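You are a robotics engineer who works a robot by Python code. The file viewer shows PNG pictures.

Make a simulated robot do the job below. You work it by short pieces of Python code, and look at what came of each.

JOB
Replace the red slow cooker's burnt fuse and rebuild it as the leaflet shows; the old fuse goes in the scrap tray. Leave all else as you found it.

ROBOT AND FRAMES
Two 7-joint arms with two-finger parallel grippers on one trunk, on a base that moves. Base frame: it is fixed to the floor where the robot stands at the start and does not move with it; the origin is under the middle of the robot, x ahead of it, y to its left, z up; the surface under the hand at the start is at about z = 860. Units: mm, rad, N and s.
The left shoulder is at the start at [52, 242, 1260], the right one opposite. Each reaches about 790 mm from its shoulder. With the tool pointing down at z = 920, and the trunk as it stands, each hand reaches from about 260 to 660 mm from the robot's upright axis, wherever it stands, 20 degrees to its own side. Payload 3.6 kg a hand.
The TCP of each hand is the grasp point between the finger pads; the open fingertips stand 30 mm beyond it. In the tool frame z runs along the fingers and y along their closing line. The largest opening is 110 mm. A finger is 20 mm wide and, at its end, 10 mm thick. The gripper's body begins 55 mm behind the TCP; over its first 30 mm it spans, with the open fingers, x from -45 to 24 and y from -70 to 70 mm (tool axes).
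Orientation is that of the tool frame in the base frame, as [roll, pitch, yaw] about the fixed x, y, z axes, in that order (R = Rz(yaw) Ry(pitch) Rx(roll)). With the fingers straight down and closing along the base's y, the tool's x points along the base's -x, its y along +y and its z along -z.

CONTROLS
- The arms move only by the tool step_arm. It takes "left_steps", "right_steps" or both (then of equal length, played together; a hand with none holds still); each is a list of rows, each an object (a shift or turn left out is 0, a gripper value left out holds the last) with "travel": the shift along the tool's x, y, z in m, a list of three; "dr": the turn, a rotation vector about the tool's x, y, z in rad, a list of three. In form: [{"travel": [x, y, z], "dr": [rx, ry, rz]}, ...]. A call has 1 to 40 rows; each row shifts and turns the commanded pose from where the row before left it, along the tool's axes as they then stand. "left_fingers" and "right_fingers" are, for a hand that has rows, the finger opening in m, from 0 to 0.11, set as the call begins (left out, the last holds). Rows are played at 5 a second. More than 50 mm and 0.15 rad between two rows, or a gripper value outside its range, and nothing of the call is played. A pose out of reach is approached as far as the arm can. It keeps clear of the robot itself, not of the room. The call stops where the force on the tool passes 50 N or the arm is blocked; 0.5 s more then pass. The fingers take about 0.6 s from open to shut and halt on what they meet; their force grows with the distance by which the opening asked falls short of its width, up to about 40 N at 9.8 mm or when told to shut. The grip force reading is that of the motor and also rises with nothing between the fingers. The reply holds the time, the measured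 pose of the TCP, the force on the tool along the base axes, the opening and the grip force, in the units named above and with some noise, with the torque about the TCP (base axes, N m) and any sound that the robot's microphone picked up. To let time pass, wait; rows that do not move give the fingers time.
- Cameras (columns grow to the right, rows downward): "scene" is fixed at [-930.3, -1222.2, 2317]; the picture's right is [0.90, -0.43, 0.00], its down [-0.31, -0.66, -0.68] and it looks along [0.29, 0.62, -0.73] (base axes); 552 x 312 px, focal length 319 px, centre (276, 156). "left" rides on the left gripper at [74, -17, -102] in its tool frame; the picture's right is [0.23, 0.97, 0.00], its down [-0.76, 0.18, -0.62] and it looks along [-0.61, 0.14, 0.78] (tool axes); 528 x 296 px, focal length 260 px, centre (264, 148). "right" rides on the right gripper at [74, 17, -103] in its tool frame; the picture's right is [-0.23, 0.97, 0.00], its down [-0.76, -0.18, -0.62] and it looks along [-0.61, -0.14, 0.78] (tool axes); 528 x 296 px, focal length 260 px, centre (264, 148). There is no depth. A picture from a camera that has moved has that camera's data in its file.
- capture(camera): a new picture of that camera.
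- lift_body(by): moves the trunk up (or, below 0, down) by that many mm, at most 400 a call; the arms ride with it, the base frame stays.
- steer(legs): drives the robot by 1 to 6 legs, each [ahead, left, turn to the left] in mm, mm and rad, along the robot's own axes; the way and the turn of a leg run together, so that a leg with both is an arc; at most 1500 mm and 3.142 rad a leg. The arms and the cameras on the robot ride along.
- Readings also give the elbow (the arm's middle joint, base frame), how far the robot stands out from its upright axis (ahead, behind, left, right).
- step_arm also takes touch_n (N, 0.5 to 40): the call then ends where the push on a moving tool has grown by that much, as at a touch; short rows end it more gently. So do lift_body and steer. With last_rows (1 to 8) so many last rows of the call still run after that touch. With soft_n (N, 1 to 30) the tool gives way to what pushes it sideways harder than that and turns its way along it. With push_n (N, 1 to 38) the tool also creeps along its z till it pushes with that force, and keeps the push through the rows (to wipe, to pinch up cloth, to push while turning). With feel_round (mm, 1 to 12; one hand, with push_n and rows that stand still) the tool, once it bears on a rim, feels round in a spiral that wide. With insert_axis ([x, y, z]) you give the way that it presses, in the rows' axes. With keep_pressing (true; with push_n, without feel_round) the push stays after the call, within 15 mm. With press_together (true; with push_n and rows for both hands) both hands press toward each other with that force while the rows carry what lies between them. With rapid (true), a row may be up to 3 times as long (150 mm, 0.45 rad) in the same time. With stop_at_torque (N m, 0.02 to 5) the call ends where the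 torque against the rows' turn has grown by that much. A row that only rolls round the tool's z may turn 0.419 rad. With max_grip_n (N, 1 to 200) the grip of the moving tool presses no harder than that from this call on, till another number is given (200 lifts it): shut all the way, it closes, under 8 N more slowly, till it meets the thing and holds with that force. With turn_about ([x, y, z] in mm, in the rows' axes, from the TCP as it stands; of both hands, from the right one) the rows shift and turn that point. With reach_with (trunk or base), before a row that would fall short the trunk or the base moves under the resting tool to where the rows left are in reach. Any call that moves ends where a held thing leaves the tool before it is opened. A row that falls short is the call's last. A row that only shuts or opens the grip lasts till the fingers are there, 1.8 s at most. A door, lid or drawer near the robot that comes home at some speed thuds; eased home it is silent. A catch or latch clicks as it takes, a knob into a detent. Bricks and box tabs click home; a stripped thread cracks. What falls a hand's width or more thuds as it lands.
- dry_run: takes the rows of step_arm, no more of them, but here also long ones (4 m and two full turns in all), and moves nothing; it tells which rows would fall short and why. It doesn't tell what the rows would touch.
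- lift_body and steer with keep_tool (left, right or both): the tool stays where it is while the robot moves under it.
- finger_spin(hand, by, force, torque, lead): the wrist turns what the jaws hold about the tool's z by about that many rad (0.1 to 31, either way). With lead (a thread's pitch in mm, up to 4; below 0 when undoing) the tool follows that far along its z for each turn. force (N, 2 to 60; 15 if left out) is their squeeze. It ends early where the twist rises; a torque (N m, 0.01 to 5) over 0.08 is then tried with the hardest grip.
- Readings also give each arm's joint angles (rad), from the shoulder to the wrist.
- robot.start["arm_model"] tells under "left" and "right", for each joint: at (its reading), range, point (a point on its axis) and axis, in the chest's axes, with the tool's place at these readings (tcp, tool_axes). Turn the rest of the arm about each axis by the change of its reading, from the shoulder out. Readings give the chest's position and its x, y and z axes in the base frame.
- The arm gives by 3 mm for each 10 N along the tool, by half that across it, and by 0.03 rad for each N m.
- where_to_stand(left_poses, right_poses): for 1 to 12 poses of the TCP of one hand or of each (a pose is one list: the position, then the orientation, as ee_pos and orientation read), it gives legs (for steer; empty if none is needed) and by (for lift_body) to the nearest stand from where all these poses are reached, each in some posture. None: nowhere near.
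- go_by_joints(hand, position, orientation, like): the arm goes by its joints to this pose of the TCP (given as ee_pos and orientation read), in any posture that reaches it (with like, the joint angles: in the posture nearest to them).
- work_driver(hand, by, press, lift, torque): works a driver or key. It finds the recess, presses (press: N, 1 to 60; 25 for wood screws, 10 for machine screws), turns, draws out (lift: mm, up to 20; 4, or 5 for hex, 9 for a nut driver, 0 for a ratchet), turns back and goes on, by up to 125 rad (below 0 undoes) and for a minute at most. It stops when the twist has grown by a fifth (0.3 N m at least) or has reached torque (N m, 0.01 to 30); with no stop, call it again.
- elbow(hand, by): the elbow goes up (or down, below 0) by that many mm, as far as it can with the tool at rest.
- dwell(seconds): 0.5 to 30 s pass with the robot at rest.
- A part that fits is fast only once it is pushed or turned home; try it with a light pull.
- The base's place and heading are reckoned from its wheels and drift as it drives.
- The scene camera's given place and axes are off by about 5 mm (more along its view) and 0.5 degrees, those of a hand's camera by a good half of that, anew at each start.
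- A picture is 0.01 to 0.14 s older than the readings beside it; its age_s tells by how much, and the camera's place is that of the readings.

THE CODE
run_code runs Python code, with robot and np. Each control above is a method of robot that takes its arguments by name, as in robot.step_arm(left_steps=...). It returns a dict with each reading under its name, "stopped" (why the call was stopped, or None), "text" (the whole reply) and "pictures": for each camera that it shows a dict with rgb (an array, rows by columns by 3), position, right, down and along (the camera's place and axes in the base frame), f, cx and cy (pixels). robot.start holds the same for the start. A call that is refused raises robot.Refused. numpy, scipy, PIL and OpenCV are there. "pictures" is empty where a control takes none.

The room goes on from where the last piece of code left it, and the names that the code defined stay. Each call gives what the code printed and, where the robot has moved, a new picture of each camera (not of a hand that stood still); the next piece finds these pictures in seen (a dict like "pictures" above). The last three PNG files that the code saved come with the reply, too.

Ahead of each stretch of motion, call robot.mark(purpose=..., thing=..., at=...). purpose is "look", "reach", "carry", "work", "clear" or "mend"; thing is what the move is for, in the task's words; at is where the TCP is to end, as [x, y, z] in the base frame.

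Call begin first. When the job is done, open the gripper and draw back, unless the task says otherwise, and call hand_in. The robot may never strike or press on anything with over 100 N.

Request:
begin()

```text
The code runs in /workdir/runs/start0.
clock: 0.0
left_ee_pos: [385.6, 147.1, 1046.2]
left_orientation: [3.14, -0.002, 3.141]
left_contact_force: [-0.3, 0.5, 0.4]
left_moment: [-0.01, 0.01, 0.02]
left_grip_width: 109.9
left_grip_force: 0.1
left_joint angles: [1.424, 0.705, -1.381, 2.112, 2.147, -2.089, 2.093]
left_elbow: [299.7, 423.9, 1205.9]
right_ee_pos: [382.0, -153.9, 1027.9]
right_orientation: [3.14, 0.002, -3.14]
right_contact_force: [-0.4, 0.8, -0.3]
right_moment: [-0.05, 0.02, 0.02]
right_grip_width: 110.0
right_grip_force: 0.0
right_joint angles: [1.7, 0.726, -1.763, 2.122, -2.149, 1.698, -2.262]
right_elbow: [306.6, -429.0, 1265.9]
trunk travel left (down, up): [-375.0, 388.0]
robot x, y, heading: [-1.2, -0.6, 0.0]
stands out: [443.0, 272.0, 488.0, 494.0]
chest position: [32.3, -0.8, 1260.9]
chest axes: [[0.996, 0.0, -0.0891], [0.0, 1.0, 0.0], [0.0891, 0.0, 0.996]]
at 0 s; pictures: scene, right, left
```

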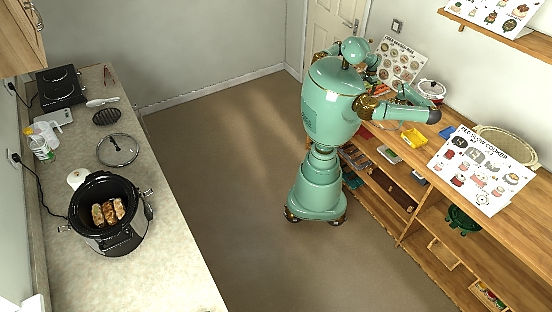

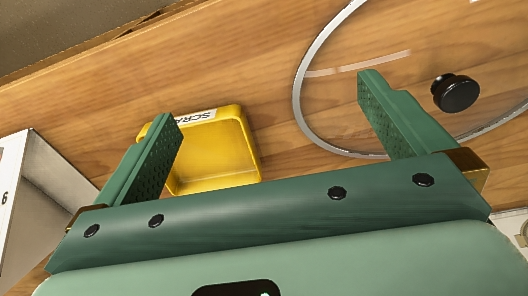

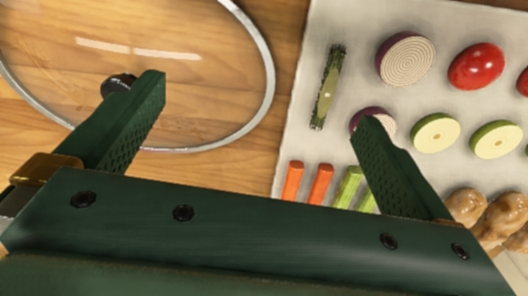

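```python
from PIL import Image
import os, json
print(os.getcwd())
print({k:v for k,v in robot.start.items() if k not in('pictures','text')})
for k,p in robot.start['pictures'].items():
    print(k,{a:b for a,b in p.items() if a!='rgb'})
def save(p,name,scale=3,crop=None):
    im=Image.fromarray(np.asarray(p['rgb']).astype(np.uint8))
    if crop: im=im.crop(crop)
    im=im.resize((int(im.width*scale),int(im.height*scale)),Image.LANCZOS)
    im.save(name)
P0=robot.start['pictures']
save(P0['scene'],'s.png',3)
save(P0['scene'],'s2.png',6,(330,20,552,230))
```

```text
/workdir/runs/start0
{'stopped': None, 'clock': 0.0, 'left_ee_pos': [385.6, 147.1, 1046.2], 'left_orientation': [3.14, -0.002, 3.141], 'left_contact_force': [-0.3, 0.5, 0.4], 'left_moment': [-0.01, 0.01, 0.02], 'left_grip_width': 109.9, 'left_grip_force': 0.1, 'left_joint angles': [1.424, 0.705, -1.381, 2.112, 2.147, -2.089, 2.093], 'left_elbow': [299.7, 423.9, 1205.9], 'right_ee_pos': [382.0, -153.9, 1027.9], 'right_orientation': [3.14, 0.002, -3.14], 'right_contact_force': [-0.4, 0.8, -0.3], 'right_moment': [-0.05, 0.02, 0.02], 'right_grip_width': 110.0, 'right_grip_force': 0.0, 'right_joint angles': [1.7, 0.726, -1.763, 2.122, -2.149, 1.698, -2.262], 'right_elbow': [306.6, -429.0, 1265.9], 'trunk travel left (down, up)': [-375.0, 388.0], 'robot x, y, heading': [-1.2, -0.6, 0.0], 'stands out': [443.0, 272.0, 488.0, 494.0], 'chest position': [32.3, -0.8, 1260.9], 'chest axes': [[0.996, 0.0, -0.0891], [0.0, 1.0, 0.0], [0.0891, 0.0, 0.996]], 'arm_model': {'left': {'at': [1.42367, 0.70511, -1.38108, 2.11185, 2.14641, -2.08968, 2.09352], 'range': [[-1.15192, 2.96706], [-0.40143, 2.56563], [-2.56563, 2.56563], [0.03491, 2.51327], [-2.86234, 2.86234], [-2.86234, 2.86234], [-3.00197, 3.00197]], 'point': [[19.4, 173.7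, 0.2], [19.4, 241.7, 0.2], [89.9, 302.4, -10.2], [273.6, 422.1, -31.8], [318.4, 337.3, -20.5], [352.8, 146.4, 6.5], [357.7, 146.4, -48.3]], 'axis': [[0.0, -1.0, 0.0], [0.1461, 0.0, 0.9893], [-0.7533, -0.6482, 0.1113], [-0.0225, -0.1436, -0.9894], [-0.1754, 0.9748, -0.1375], [-0.792, 0.4315, 0.4318], [-0.0886, -0.0003, 0.9961]], 'slides': [False, False, False, False, False, False, False], 'tcp': [369.6, 146.4, -182.8], 'tool_axes': [[-0.9961, -0.0008, -0.0886], [-0.0009, 1.0, 0.0002], [0.0886, 0.0003, -0.9961]]}, 'right': {'at': [1.69978, 0.72658, -1.76278, 2.1218, -2.14833, 1.69751, -2.26107], 'range': [[-1.15192, 2.96706], [-0.40143, 2.56563], [-2.56563, 2.56563], [0.03491, 2.51327], [-2.86234, 2.86234], [-2.86234, 2.86234], [-3.00197, 3.00197]], 'point': [[19.4, -173.7, 0.2], [19.4, -241.7, 0.2], [88.7, -303.9, 9.3], [270.2, -427.6, 27.3], [315.8, -343.2, 15.2], [351.8, -152.7, -12.3], [356.7, -152.7, -67.0]], 'axis': [[0.0, -1.0, 0.0], [0.1291, 0.0, -0.9916], [0.7412, -0.6643, 0.0965], [-0.001, 0.1426, 0.9898], [0.1839, 0.9729, -0.14], [-0.6207, 0.5512, -0.5577], [0.0888, -0.0003, -0.9961]], 'slides': [False, False, False, False, False, False, False], 'tcp': [368.7, -152.7, -201.5], 'tool_axes': [[-0.9961, -0.0001, -0.0888], [-0.0001, 1.0, -0.0004], [0.0888, -0.0003, -0.9961]]}}}
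scene {'position': array([ -930.3, -1222.2,  2317. ]), 'right': array([ 0.9042, -0.4271,  0.    ]), 'down': array([-0.3129, -0.6624, -0.6807]), 'along': array([ 0.2907,  0.6154, -0.7326]), 'f': 318.8, 'cx': 276.0, 'cy': 156.0, 'age_s': 0.056}
right {'position': array([ 309.8, -137.8, 1130. ]), 'right': array([ 0.2267,  0.974 , -0.0011]), 'down': array([ 0.7621, -0.1767,  0.6228]), 'along': array([ 0.6065, -0.1421, -0.7823]), 'f': 260.4, 'cx': 264.0, 'cy': 148.0, 'age_s': 0.037}
left {'position': array([ 312. ,  130.5, 1147.2]), 'right': array([-0.2273,  0.9739, -0.0015]), 'down': array([0.7617, 0.1787, 0.6228]), 'along': array([ 0.6067,  0.1404, -0.7825]), 'f': 260.4, 'cx': 264.0, 'cy': 148.0, 'age_s': 0.033}
at 0 s; pictures: s.png, s2.png
```

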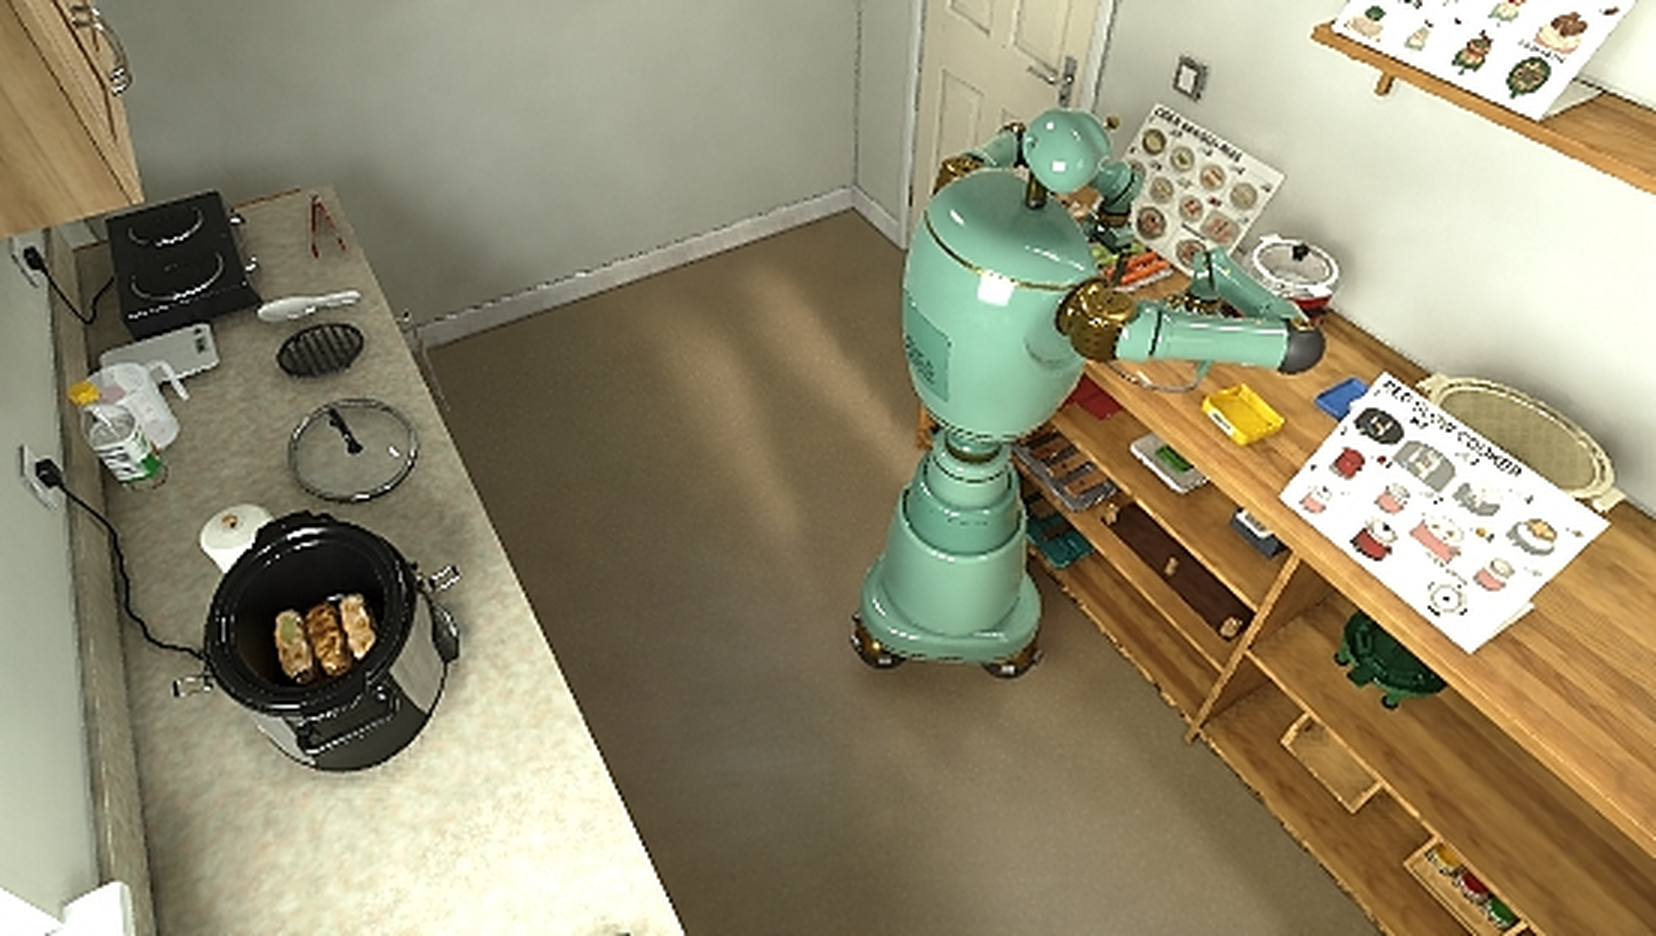

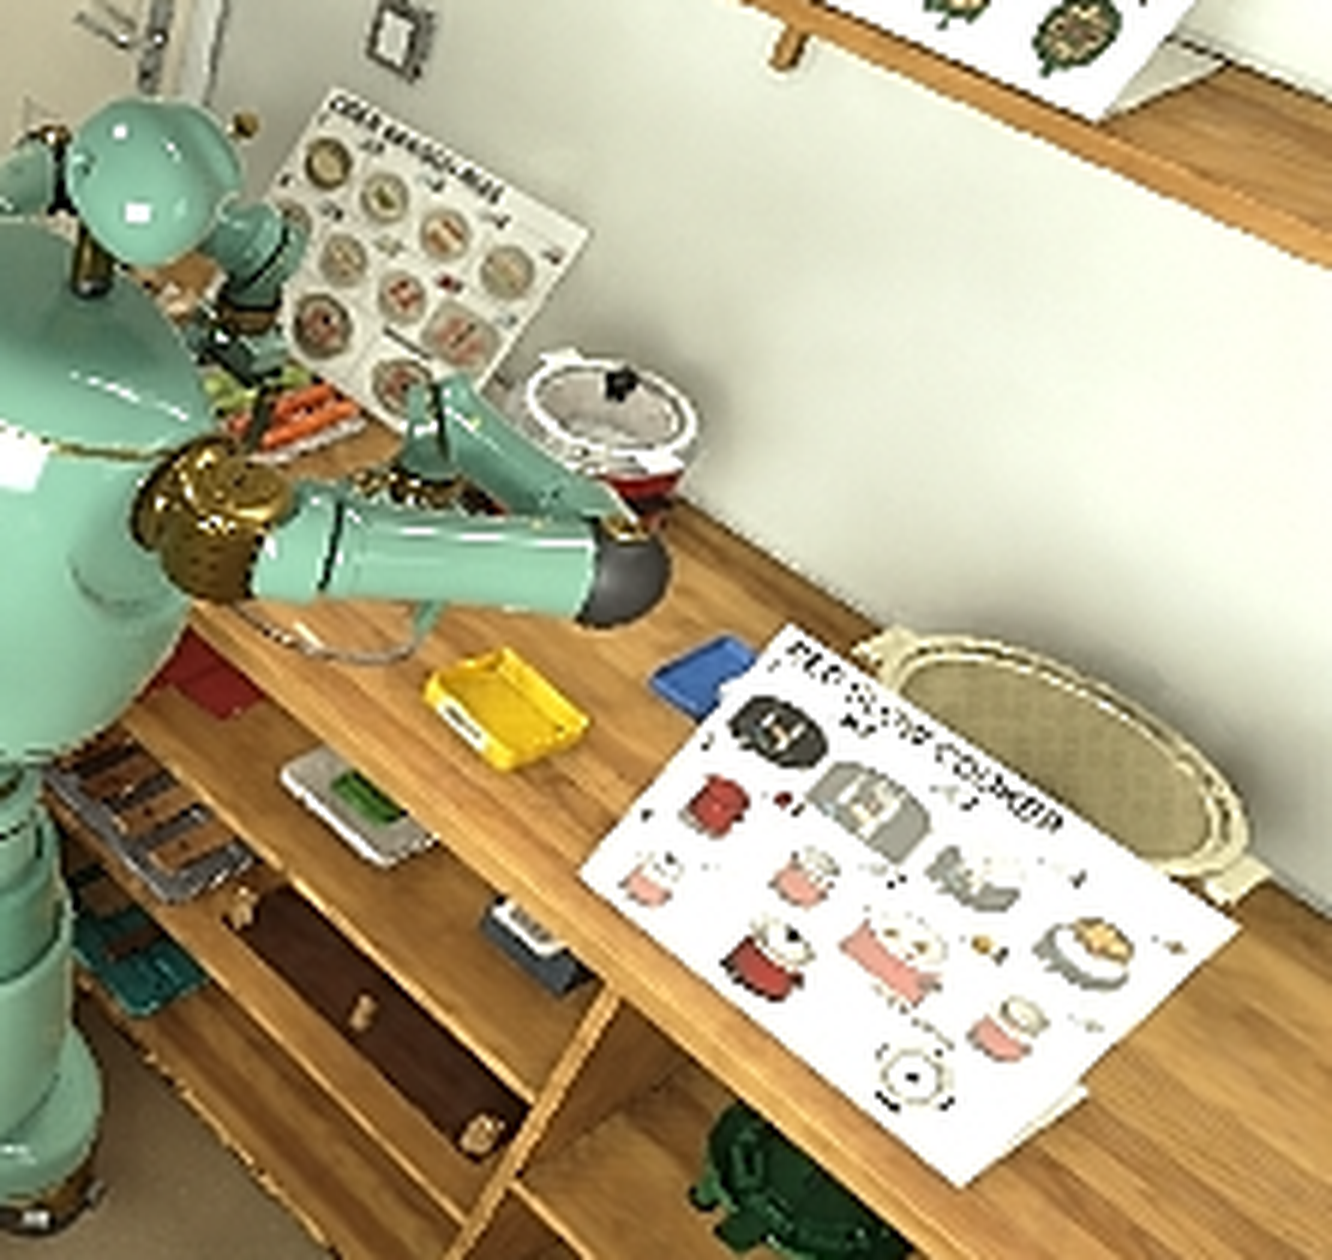

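```python
from scipy.spatial.transform import Rotation as Rot
def ray(p,u,v):
    d=np.array(p['along'])+np.array(p['right'])*(u-p['cx'])/p['f']+np.array(p['down'])*(v-p['cy'])/p['f']
    return np.array(p['position'],float), d/np.linalg.norm(d)
def onz(p,u,v,z):
    o,d=ray(p,u,v); t=(z-o[2])/d[2]; return o+t*d
def proj(p,X):
    r=np.array(X,float)-np.array(p['position'])
    z=r@np.array(p['along'])
    return np.array([p['cx']+p['f']*(r@np.array(p['right']))/z, p['cy']+p['f']*(r@np.array(p['down']))/z])
def tri(obs):
    A=np.zeros((3,3));b=np.zeros(3)
    for p,u,v in obs:
        o,d=ray(p,u,v);M=np.eye(3)-np.outer(d,d);A+=M;b+=M@o
    X=np.linalg.solve(A,b)
    return X,[np.round(proj(p,X)-np.array([u,v]),1) for p,u,v in obs]
np.set_printoptions(precision=1,suppress=True)
S=P0['scene']
for n,(u,v),z in [('leaf BL',(427,166),865),('leaf BR',(490,217),865),('yellow',(414,138),865),('blue',(447,133),865),('cooker bottom',(433,108),860),('cooker lid',(433,84),1030),('counter edge',(410,162),860),('counter edge',(500,247),860),('back',(470,122),860),('back',(546,172),860),('leaf TL',(461,124),1080),('leaf TR',(536,174),1080),('other leaflet TL',(385,35),1150),('other leaflet TR',(428,58),1150)]:
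    print(n,onz(S,u,v,z))
R=P0['right'];L=P0['left']
print('knob',tri([(R,456,93),(L,120,88)]))
print('yellow',onz(R,210,150,865), onz(R,238,105,885),onz(R,260,180,885))
print('leaflet corner',onz(R,30,129,865),onz(R,5,290,865))
save(R,'r.png',3);save(L,'l.png',3)
```

```text
leaf BL [ 435.4 -466.6  865. ]
leaf BR [ 479.5 -882.3  865. ]
yellow [ 533.4 -243.4  865. ]
blue [ 765.5 -300.   865. ]
cooker bottom [880.5 -55.  860. ]
cooker lid [ 863.2   11.  1030. ]
counter edge [ 369.3 -394.6  860. ]
counter edge [  384.9 -1023.8   860. ]
back [ 999.8 -281.5  860. ]
back [1047.4 -803.3  860. ]
leaf TL [ 646.6 -413.9 1080. ]
leaf TR [ 690.8 -853.7 1080. ]
other leaflet TL [ 838.   551.5 1150. ]
other leaflet TR [ 893.7  150.  1150. ]
knob (array([460.5,  14.1, 902.9]), [array([-0.1, -1.3]), array([-0.2,  1.2])])
yellow [ 502.5 -255.6  865. ] [ 436.6 -196.   885. ] [ 551.6 -199.9  885. ]
leaflet corner [ 421.1 -459.8  865. ] [ 787.9 -862.3  865. ]
at 0 s; pictures: r.png, l.png
```

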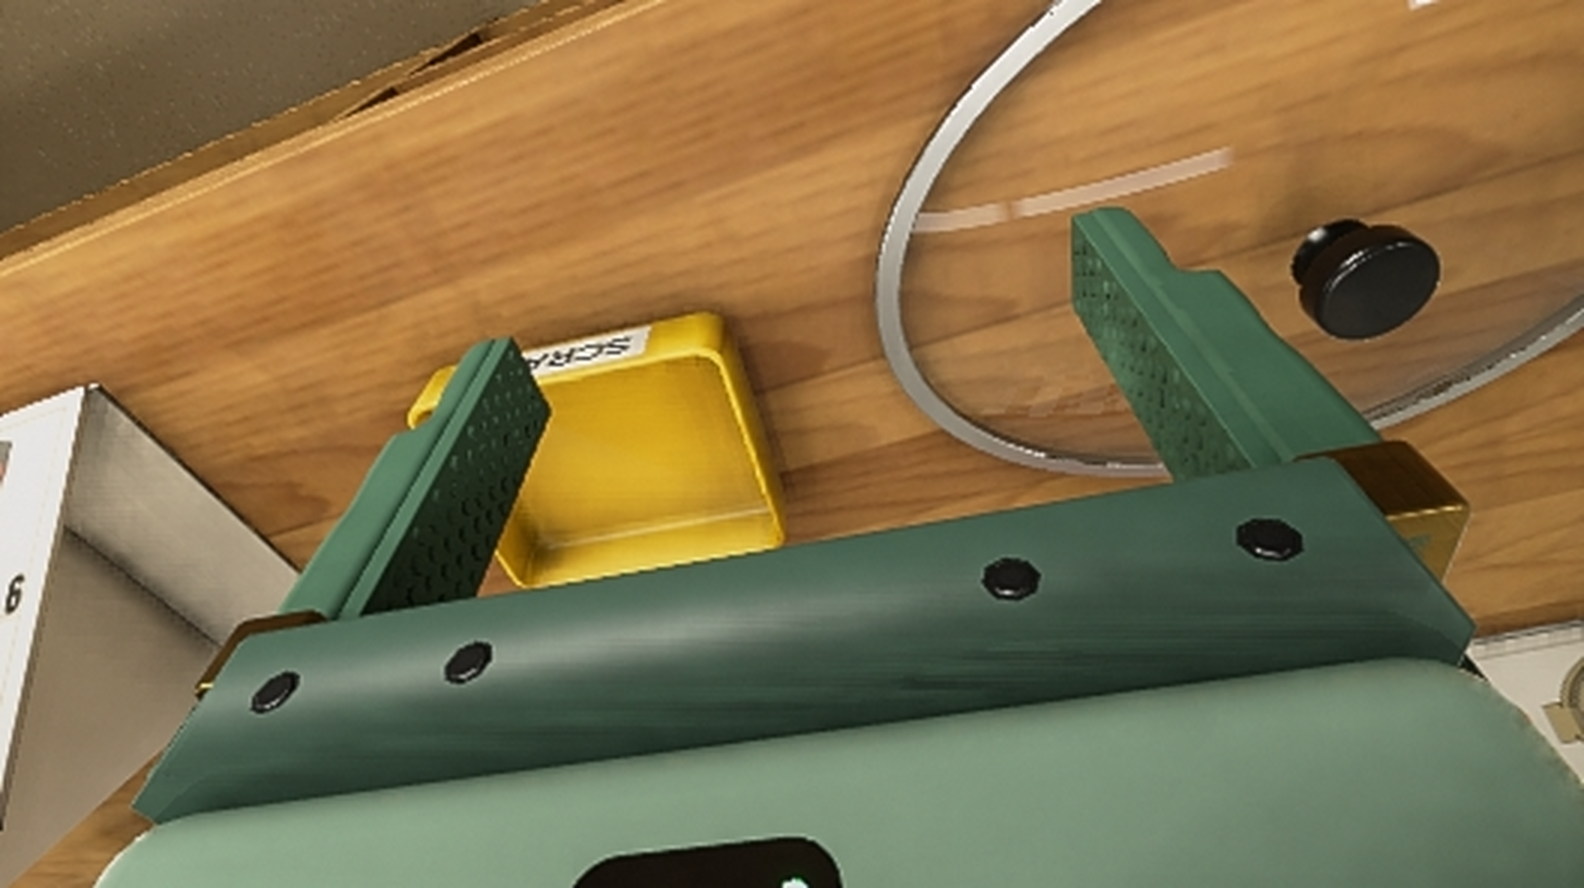

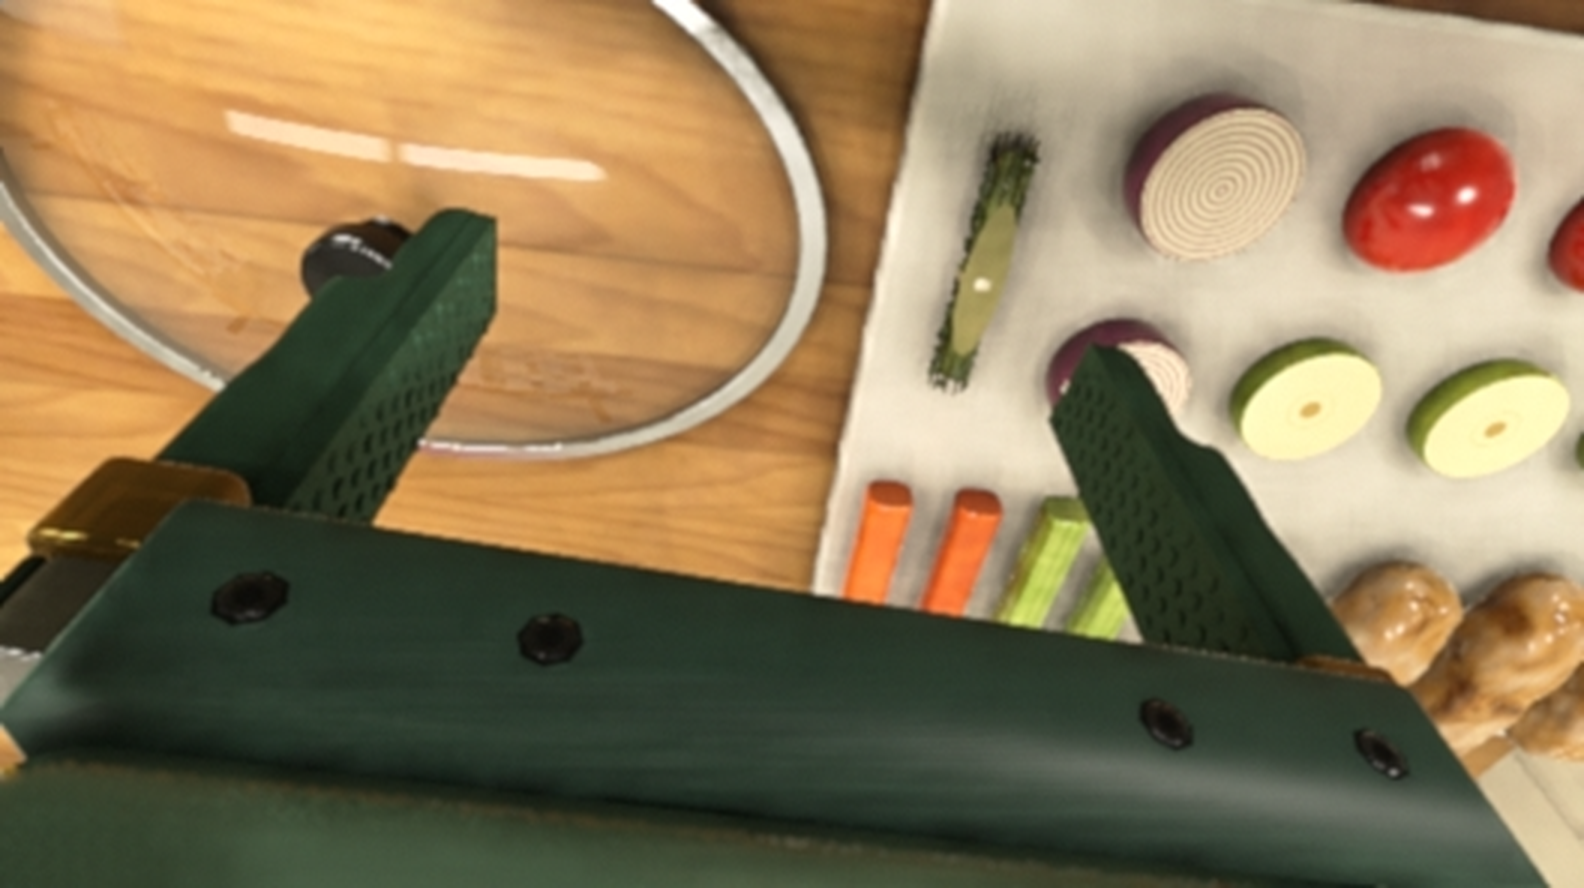

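```python
import cv2
from scipy.spatial.transform import Slerp
from scipy.optimize import least_squares
np.set_printoptions(precision=2,suppress=True,linewidth=160)
ST=dict(robot.start)
def upd(r):
    for k,v in r.items():
        if k not in('pictures','text'): ST[k]=v
    return r
def pose(h):
    return np.array(ST[h+'_ee_pos'],float), Rot.from_euler('xyz',ST[h+'_orientation']).as_matrix()
def rpy(Rm): return [float(a) for a in Rot.from_matrix(Rm).as_euler('xyz')]
def Rz(a): return Rot.from_euler('z',a,degrees=True).as_matrix()
def Ry(a): return Rot.from_euler('y',a,degrees=True).as_matrix()
def Rx(a): return Rot.from_euler('x',a,degrees=True).as_matrix()
DOWN=np.diag([-1.,1,-1])
def ori(yaw=0,pitch=0,roll=0):
    # pitch>0: fingers lean forward (toward the yawed +x)
    return Rz(yaw)@Ry(-pitch)@Rx(roll)@DOWN
def mkrows(poses):
    rows=[]
    for (p0,R0),(p1,R1) in zip(poses[:-1],poses[1:]):
        rows.append({'travel':[float(a) for a in R0.T@(p1-p0)/1000],'dr':[float(a) for a in Rot.from_matrix(R0.T@R1).as_rotvec()]})
    return rows
def path(start,wps,v=40,w=0.12,n=None,blend=25,ease=True):
    pts=[start]+[(np.array(p,float),Rm) for p,Rm in wps]
    P=[];Q=[]
    for (p0,R0),(p1,R1) in zip(pts[:-1],pts[1:]):
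        rv=Rot.from_matrix(R0.T@R1).as_rotvec()
        c=max(np.linalg.norm(p1-p0)/v,np.linalg.norm(rv)/w)
        m=max(2,int(c*v)+1)
        for i in range(m):
            s=i/m; P.append(p0+s*(p1-p0)); Q.append(Rot.from_matrix(R0@Rot.from_rotvec(rv*s).as_matrix()).as_quat())
    P.append(pts[-1][0]);Q.append(Rot.from_matrix(pts[-1][1]).as_quat())
    P=np.array(P);Q=np.array(Q)
    for i in range(1,len(Q)):
        if Q[i]@Q[i-1]<0: Q[i]=-Q[i]
    N=len(P)
    if blend>0 and len(wps)>1:
        P2=P.copy();Q2=Q.copy()
        for i in range(N):
            k=min(blend,i,N-1-i); P2[i]=P[i-k:i+k+1].mean(0); Q2[i]=Q[i-k:i+k+1].mean(0)
        P,Q=P2,Q2/np.linalg.norm(Q2,axis=1)[:,None]
    RR=Rot.from_quat(Q)
    d=np.maximum(np.linalg.norm(np.diff(P,axis=0),axis=1)/v,(RR[:-1].inv()*RR[1:]).magnitude()/w)+1e-9
    s=np.r_[0,np.cumsum(d)];T=s[-1]
    if n is None:
        n=max(1,int(np.ceil(T+(1.6 if ease and T>1.5 else 0))))
    wts=np.ones(n)
    if ease and n>=4: wts[0]=wts[-1]=0.4; wts[1]=wts[-2]=0.8
    ss=np.r_[0,np.cumsum(wts)]/wts.sum()*T
    ss[-1]=T
    sl=Slerp(s,RR)
    return [(np.array([np.interp(a,s,P[:,j]) for j in range(3)]),sl([min(a,T)])[0].as_matrix()) for a in ss]
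def brief(r,hs=('left','right')):
    print('t',r.get('clock'),'stopped:',r.get('stopped'))
    for h in hs:
        if h+'_ee_pos' in r:
            print(' ',h,r[h+'_ee_pos'],r[h+'_orientation'],'F',r[h+'_contact_force'],'M',r[h+'_moment'],'w',r[h+'_grip_width'],'g',r[h+'_grip_force'])
    ex=[l for l in r['text'].split('\n') if not l.startswith(('left_','right_','clock','trunk travel','robot x','stands out','chest'))]
    print('  ',' | '.join(ex))
def move(h,wps,fing=None,v=40,w=0.12,n=None,blend=25,ease=True,still=0,quiet=False,**kw):
    rows=mkrows(path(pose(h),wps,v,w,n,blend,ease))+[{'travel':[0,0,0]}]*still
    r=None
    for i in range(0,len(rows),40):
        a={h+'_steps':rows[i:i+40]}
        if fing is not None: a[h+'_fingers']=fing/1000
        r=upd(robot.step_arm(**a,**kw))
        if r['stopped']: break
    if not quiet: brief(r,(h,))
    return r
def dry(h,wps,v=40,w=0.12):
    rows=mkrows(path(pose(h),wps,v,w))
    if len(rows)>40: rows=mkrows(path(pose(h),wps,v,w,n=40))
    r=robot.dry_run(**{h+'_steps':rows}); print(len(rows),'rows:',r['text']); return r
# camera mounts in the tool frame
CAM={}
for h in('left','right'):
    p,Rm=pose(h);c=P0[h]
    CAM[h]=(Rm.T@(c['position']-p),Rm.T@np.c_[c['right'],c['down'],c['along']])
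print(CAM)
def camat(h,p,Rm):
    t,C=CAM[h];A=Rm@C
    return dict(position=np.array(p)+Rm@t,right=A[:,0],down=A[:,1],along=A[:,2],f=260.4,cx=264.,cy=148.)
# leaflet geometry
o,d1=ray(R,29,129);_,d2=ray(R,0,275);nrm=np.cross(d1,d2)
os_,ds=ray(S,461.3,124);TL=os_+ds*((o-os_)@nrm)/(ds@nrm);print('TL',TL)
BL=onz(S,427,166,865);BR=onz(S,490,217,865);TR=onz(S,536,174,TL[2]);print(BL,BR,TR)
```

```text
{'left': (array([  73.79,  -16.48, -100.88]), array([[ 0.23, -0.76, -0.61],
       [ 0.97,  0.18,  0.14],
       [ 0.  , -0.62,  0.78]])), 'right': (array([  71.97,   16.38, -102.22]), array([[-0.23, -0.76, -0.6 ],
       [ 0.97, -0.18, -0.14],
       [ 0.  , -0.62,  0.78]]))}
TL [ 580.96 -449.08 1132.7 ]
[ 435.44 -466.64  865.  ] [ 479.53 -882.35  865.  ] [ 621.76 -869.42 1132.7 ]
at 0 s; pictures: none, as the robot has not moved
```

```python
def lookpose(h,cpos,target,px=(264,90),down_hint=(0,0,1)):
    # tool pose whose camera at cpos sees target at pixel px; picture's down toward down_hint
    cpos=np.array(cpos,float);a=np.array(target,float)-cpos;a/=np.linalg.norm(a)
    dn=np.array(down_hint,float);dn-=a*(dn@a);dn/=np.linalg.norm(dn)
    W=np.c_[np.cross(dn,a),dn,a]
    b=np.array([(px[0]-264)/260.4,(px[1]-148)/260.4,1]);b/=np.linalg.norm(b)
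    e=np.array([0,1.,0]);e-=b*(e@b);e/=np.linalg.norm(e)
    B=np.c_[np.cross(e,b),e,b]
    A=W@B.T;t,C=CAM[h];Rm=A@np.linalg.inv(C);Rm=Rot.from_matrix(Rm).as_matrix()
    return cpos-Rm@t,Rm
BL=np.array([424,-461,865.]);BR=np.array([468,-880,865.]);TL=np.array([581,-447,1133.]);TR=TL+BR-BL
ex=(BR-BL)/np.linalg.norm(BR-BL);ey=(TL-BL)/np.linalg.norm(TL-BL);nl=np.cross(ex,ey);print(nl)
def leaf(a,b): return BL+a*(BR-BL)+b*(TL-BL)
c=leaf(.5,.55)
p1,R1=lookpose('right',c+nl*310,c,(264,105),ey)
print(p1,rpy(R1),R1[:,2])
cm=camat('right',p1,R1);print([proj(cm,X) for X in(BL,BR,TL,TR)])
dry('right',[(p1,R1)])
```

```text
[-0.86 -0.09  0.51]
[ 381.36 -677.97 1118.9 ] [-3.0186362350000975, 0.5190302198940744, -2.7790354842404277] [ 0.5   0.06 -0.86]
[array([461.52, -59.09]), array([ 66.86, -55.58]), array([431.04, 216.11]), array([ 97.23, 218.62])]
15 rows: right hand would fall short: row 7, 8, 9, 10, 11, 12, 13, 14, 15 (row 7: joint 7 at its end (1 is at the shoulder); short by 14.0 mm and 0.017 rad; another posture of the arm reaches the last pose; with reach_with the robot looks for a place from which the rows are in reach)
at 0 s; pictures: scene
```

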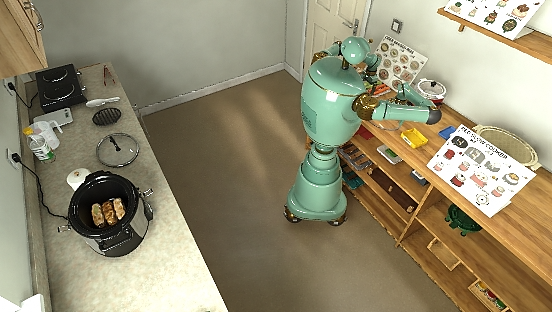

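```python
AM=robot.start['arm_model']
def chest():
    return np.array(ST['chest position'],float),np.array(ST['chest axes'],float).T
def fk(h,q,ch=None,pts=False):
    m=AM[h];Rm=np.eye(3);t=np.zeros(3);PP=[]
    for i in range(7):
        ax=np.array(m['axis'][i]);ax=ax/np.linalg.norm(ax);pt=np.array(m['point'][i])
        PP.append(Rm@pt+t)
        Ri=Rot.from_rotvec(ax*(q[i]-m['at'][i])).as_matrix()
        t=t+Rm@(pt-Ri@pt);Rm=Rm@Ri
    p=Rm@np.array(m['tcp'])+t;Rt=Rm@np.array(m['tool_axes']).T
    cp,cR=ch if ch is not None else chest()
    if pts: return cp+cR@p,cR@Rt,[cp+cR@a for a in PP]
    return cp+cR@p,cR@Rt
for h in('left','right'):
    p,Rm,PP=fk(h,ST[h+'_joint angles'],pts=True);print(p,rpy(Rm),np.array(PP))
def ik(h,p,Rm,q0=None,ch=None,wreg=3.,margin=0.05):
    q0=np.array(ST[h+'_joint angles'] if q0 is None else q0,float);rg=np.array(AM[h]['range'])
    lo,hi=rg[:,0]+margin,rg[:,1]-margin
    def f(q):
        a,B=fk(h,q,ch);return np.r_[a-p,300*Rot.from_matrix(B.T@Rm).as_rotvec(),wreg*(q-q0)]
    s=least_squares(f,np.clip(q0,lo+1e-3,hi-1e-3),bounds=(lo,hi));e=f(s.x)
    return s.x,np.linalg.norm(e[:3]),np.linalg.norm(e[3:6])/300
def track(h,wps,q0=None,start=None,ch=None,show=3):
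    q=np.array(ST[h+'_joint angles'] if q0 is None else q0)
    ps=path(start or pose(h),wps)
    for i,(p,Rm) in enumerate(ps):
        q,e,a=ik(h,p,Rm,q,ch)
        if i%show==0 or i==len(ps)-1: print(i,p,q,round(e,1),round(a,3),'elbow',fk(h,q,ch,True)[2][3])
    return q
track('right',[(p1,R1)])
for yaw in (0,-30,-60,-90,-135,-180):
    print(yaw,ik('right',p1,ori(yaw,30 if yaw>-90 else -30)))
```

```text
[ 384.    145.42 1046.04] [-3.1411605344650324, -0.0009724902794958634, -3.1412452444709684] [[  51.64  172.9  1259.37]
 [  51.64  240.9  1259.37]
 [ 120.94  301.59 1242.75]
 [ 302.01  421.27 1204.93]
 [ 347.61  336.46 1212.22]
 [ 384.23  145.56 1236.08]
 [ 384.2   145.52 1181.06]]
[ 381.55 -153.42 1027.37] [-3.1406358928881626, 0.00011852224041919435, -3.1399158403759846] [[  51.64 -174.5  1259.37]
 [  51.64 -242.5  1259.37]
 [ 121.51 -304.66 1262.28]
 [ 303.96 -428.25 1264.07]
 [ 348.23 -343.82 1247.94]
 [ 381.49 -153.3  1217.31]
 [ 381.52 -153.34 1162.4 ]]
0 [ 382.  -153.9 1027.9] [ 1.7   0.73 -1.76  2.12 -2.15  1.7  -2.26] 0.0 0.0 elbow [ 303.34 -429.09 1264.18]
3 [ 381.89 -239.94 1042.84] [ 1.78  1.03 -1.81  2.24 -2.2   1.67 -2.48] 0.0 0.0 elbow [ 235.9  -495.47 1275.06]
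6 [ 381.75 -357.27 1063.21] [ 1.87  1.43 -1.83  2.25 -2.22  1.63 -2.92] 0.0 0.0 elbow [ 124.02 -547.29 1267.11]
9 [ 381.61 -474.6  1083.58] [ 2.5   1.52 -2.52  2.16 -2.31  1.46 -2.95] 59.6 0.151 elbow [  90.25 -553.37 1267.23]
12 [ 381.47 -591.93 1103.96] [ 0.01  2.31 -0.71  2.02 -1.57  0.16 -2.95] 41.3 0.21 elbow [  89.72 -485.8  1453.15]
15 [ 381.36 -677.97 1118.9 ] [-0.5   2.44 -0.93  1.35 -2.02 -1.04 -1.67] 0.0 0.0 elbow [ 190.38 -462.2  1434.52]
0 (array([ 0.24,  2.14, -0.8 ,  1.83, -1.57,  0.36, -2.95]), np.float64(49.61718202050147), np.float64(0.25927790466342304))
-30 (array([ 0.47,  1.96, -0.73,  1.61, -1.66,  0.89, -2.95]), np.float64(1.746641656084738), np.float64(0.008519120456151974))
-60 (array([ 1.77,  1.68, -1.59,  1.64, -2.52,  1.65, -2.61]), np.float64(0.027007660842738496), np.float64(3.87610862280161e-05))
-90 (array([ 2.21,  1.27, -2.43,  0.67, -1.58,  2.17, -2.95]), np.float64(27.359060595982296), np.float64(0.07937567533049997))
-135 (array([ 1.8 ,  1.51, -1.62,  0.88, -1.71,  1.89, -2.01]), np.float64(0.06408926467707278), np.float64(0.000149935862986869))
-180 (array([ 2.5 , -0.35, -2.52,  2.46, -2.27,  1.17, -2.95]), np.float64(539.4460930380569), np.float64(0.9802843670522685))
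at 0 s; pictures: none, as the robot has not moved
```

```python
c=leaf(.5,.55)
for off,rl in [(80,0),(80,15),(80,30),(130,0),(130,15),(130,30),(40,30),(40,45),(80,-15)]:
    cp=c+nl*290-ex*off
    a=c-cp;a/=np.linalg.norm(a)
    dh=Rot.from_rotvec(a*np.radians(rl)).apply(ey)
    p1,R1=lookpose('right',cp,c,(264,105),dh)
    cm=camat('right',p1,R1)
    print(off,rl,p1,np.array(rpy(R1)),[proj(cm,X).round() for X in(BL,BR,TL,TR)],ik('right',p1,R1))
    dry('right',[(p1,R1)])
print(robot.where_to_stand(right_poses=[[860,-20,1050]+rpy(ori(-90)),[860,-20,900]+rpy(ori(-90))])['text'])
```

```text
80 0 [ 389.92 -630.13 1110.95] [-2.87  0.49 -2.94] [array([ 512., -109.]), array([101., -33.]), array([464., 243.]), array([123., 204.])] (array([ 0.04,  2.27, -0.72,  1.88, -1.58,  0.23, -2.95]), np.float64(18.222020063390914), np.float64(0.0952496432506104))
14 rows: right hand would fall short: row 8, 9, 10, 11, 12, 13, 14 (row 8: joint 3, 7 at its end (1 is at the shoulder); short by 9.0 mm and 0.017 rad; another posture of the arm reaches the last pose; with reach_with the robot looks for a place from which the rows are in reach)
80 15 [ 389.26 -633.95 1111.19] [-3.12  0.56  3.09] [array([ 456., -177.]), array([77., 17.]), array([501., 189.]), array([156., 235.])] (array([ 0.29,  2.11, -0.76,  1.87, -1.58,  0.43, -2.95]), np.float64(28.50698915369434), np.float64(0.14728476150030959))
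14 rows: right hand would fall short: row 11, 12, 13, 14 (row 11: joint 7 at its end (1 is at the shoulder); short by 33.0 mm and 0.035 rad; another posture of the arm reaches the last pose; with reach_with the robot looks for a place from which the rows are in reach)
80 30 [ 388.13 -637.62 1110.55] [2.89 0.56 2.82] [array([ 380., -226.]), array([67., 70.]), array([525., 125.]), array([194., 257.])] (array([ 0.67,  1.97, -0.94,  1.83, -1.58,  0.65, -2.95]), np.float64(34.398189317379), np.float64(0.17445338400261565))
14 rows: right hand would fall short: row 10, 11, 12, 13, 14 (row 10: joint 7 at its end (1 is at the shoulder); short by 4.0 mm and 0.0 rad; another posture of the arm reaches the last pose; with reach_with the robot looks for a place from which the rows are in reach)
130 0 [ 381.13 -598.82 1114.17] [-2.78  0.49 -3.03] [array([ 514., -123.]), array([129., -16.]), array([463., 250.]), array([145., 193.])] (array([ 0.43,  2.07, -0.73,  1.96, -1.98,  0.77, -2.95]), np.float64(0.33994492604487964), np.float64(0.0016803443348289344))
13 rows: every row is in reach
130 15 [ 379.98 -602.5  1114.69] [-3.03  0.57  3.01] [array([ 455., -191.]), array([106.,  26.]), array([502., 196.]), array([174., 219.])] (array([ 0.42,  2.1 , -0.78,  1.91, -1.65,  0.61, -2.95]), np.float64(1.910642171199612), np.float64(0.009659935939577619))
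14 rows: every row is in reach
130 30 [ 378.38 -606.02 1114.31] [2.98 0.6  2.73] [array([ 375., -240.]), array([96., 71.]), array([528., 132.]), array([207., 238.])] (array([ 0.76,  2.  , -0.98,  1.87, -1.6 ,  0.72, -2.95]), np.float64(5.567119162012483), np.float64(0.02779237534332049))
14 rows: right hand would fall short: row 14 (row 14: joint 7 at its end (1 is at the shoulder); short by 10.0 mm and 0.017 rad; another posture of the arm reaches the last pose; with reach_with the robot looks for a place from which the rows are in reach)
40 30 [ 394.25 -661.1  1108.41] [2.82 0.54 2.89] [array([ 376., -201.]), array([41., 69.]), array([511., 120.]), array([183., 274.])] (array([ 0.62,  1.94, -0.92,  1.81, -1.57,  0.6 , -2.95]), np.float64(58.410193669837184), np.float64(0.298497115168427))
15 rows: right hand would fall short: row 10, 11, 12, 13, 14, 15 (row 10: joint 7 at its end (1 is at the shoulder); short by 32.0 mm and 0.035 rad; another posture of the arm reaches the last pose; with reach_with the robot looks for a place from which the rows are in reach)
40 45 [ 393.09 -664.4  1106.71] [2.58 0.47 2.64] [array([ 295., -224.]), array([ 48., 128.]), array([517.,  53.]), array([229., 288.])] (array([ 1.24,  1.85, -1.31,  1.73, -1.57,  0.85, -2.95]), np.float64(60.585906471549556), np.float64(0.3000702684643146))
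15 rows: right hand would fall short: row 9, 10, 11, 12, 13, 14, 15 (row 9: joint 7 at its end (1 is at the shoulder); short by 6.0 mm and 0.017 rad; another posture of the arm reaches the last pose; with reach_with the robot looks for a place from which the rows are in reach)
80 -15 [ 390.06 -626.4  1109.85] [-2.65  0.38 -2.72] [array([546., -30.]), array([139., -75.]), array([417., 286.]), array([ 98., 166.])] (array([-0.14,  2.42, -0.72,  1.88, -1.61,  0.08, -2.95]), np.float64(4.161910709807184), np.float64(0.02188806839350289))
14 rows: right hand would fall short: row 8, 9, 10, 11, 12, 13, 14 (row 8: joint 3, 7 at its end (1 is at the shoulder); short by 14.0 mm and 0.017 rad; another posture of the arm reaches the last pose; with reach_with the robot looks for a place from which the rows are in reach)
legs: [[75.0, -75.0, 0.0], [0.0, 0.0, 1.047]]
by: -200.0
at 0 s; pictures: scene
```

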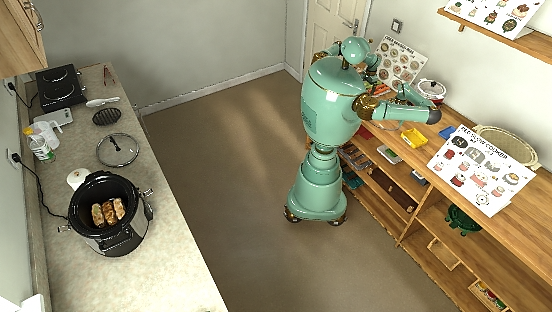

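```python
c=leaf(.47,.62)
cp=c+nl*280-ex*115
a=c-cp;a/=np.linalg.norm(a)
dh=Rot.from_rotvec(a*np.radians(4)).apply(ey)
p1,R1=lookpose('right',cp,c,(264,105),dh)
print(p1,rpy(R1))
rr=dry('right',[(p1,R1)])
if 'every row' in rr['text']:
    robot.mark(purpose='look',thing='leaflet',at=[float(a) for a in p1])
    r=move('right',[(p1,R1)])
    def rect(pic,sc=3.5):
        W,H=420,310
        src=np.float32([proj(pic,leaf(a,b)) for a,b in((.2,.8),(.8,.8),(.8,.2),(.2,.2))])
        dst=np.float32([[W*sc*a+40,H*sc*(1-b)+40] for a,b in((.2,.8),(.8,.8),(.8,.2),(.2,.2))])
        return cv2.warpPerspective(np.asarray(pic['rgb']).astype(np.uint8),cv2.getPerspectiveTransform(src,dst),(int(W*sc)+80,int(H*sc)+80),flags=cv2.INTER_CUBIC)
    LF1=robot.capture(camera='right')['pictures']['right']
    Image.fromarray(rect(LF1)).save('lf1.png')
    S1=robot.capture(camera='scene')['pictures']['scene']
    save(S1,'s2.png',6,(330,20,552,230))
```

```text
[ 401.65 -596.51 1127.29] [-2.859283264863062, 0.5169635816752867, -3.071045982442364]
13 rows: every row is in reach
t 2.5 stopped: None
  right [395.3, -438.6, 1094.9] [-2.964, 0.336, -3.112] F [0.2, 0.4, 0.0] M [0.01, 0.02, -0.04] w 110.0 g 0.1
   right hand out of reach, approached as far as the arm can: row 9 (row 9: joint 7 at its end (1 is at the shoulder); short by 32.0 mm and 0.035 rad) | right joints allow a turn about the tool's z of: [5.934, 0.0]
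at 2 s; pictures: scene, right, lf1.png, s2.png
```

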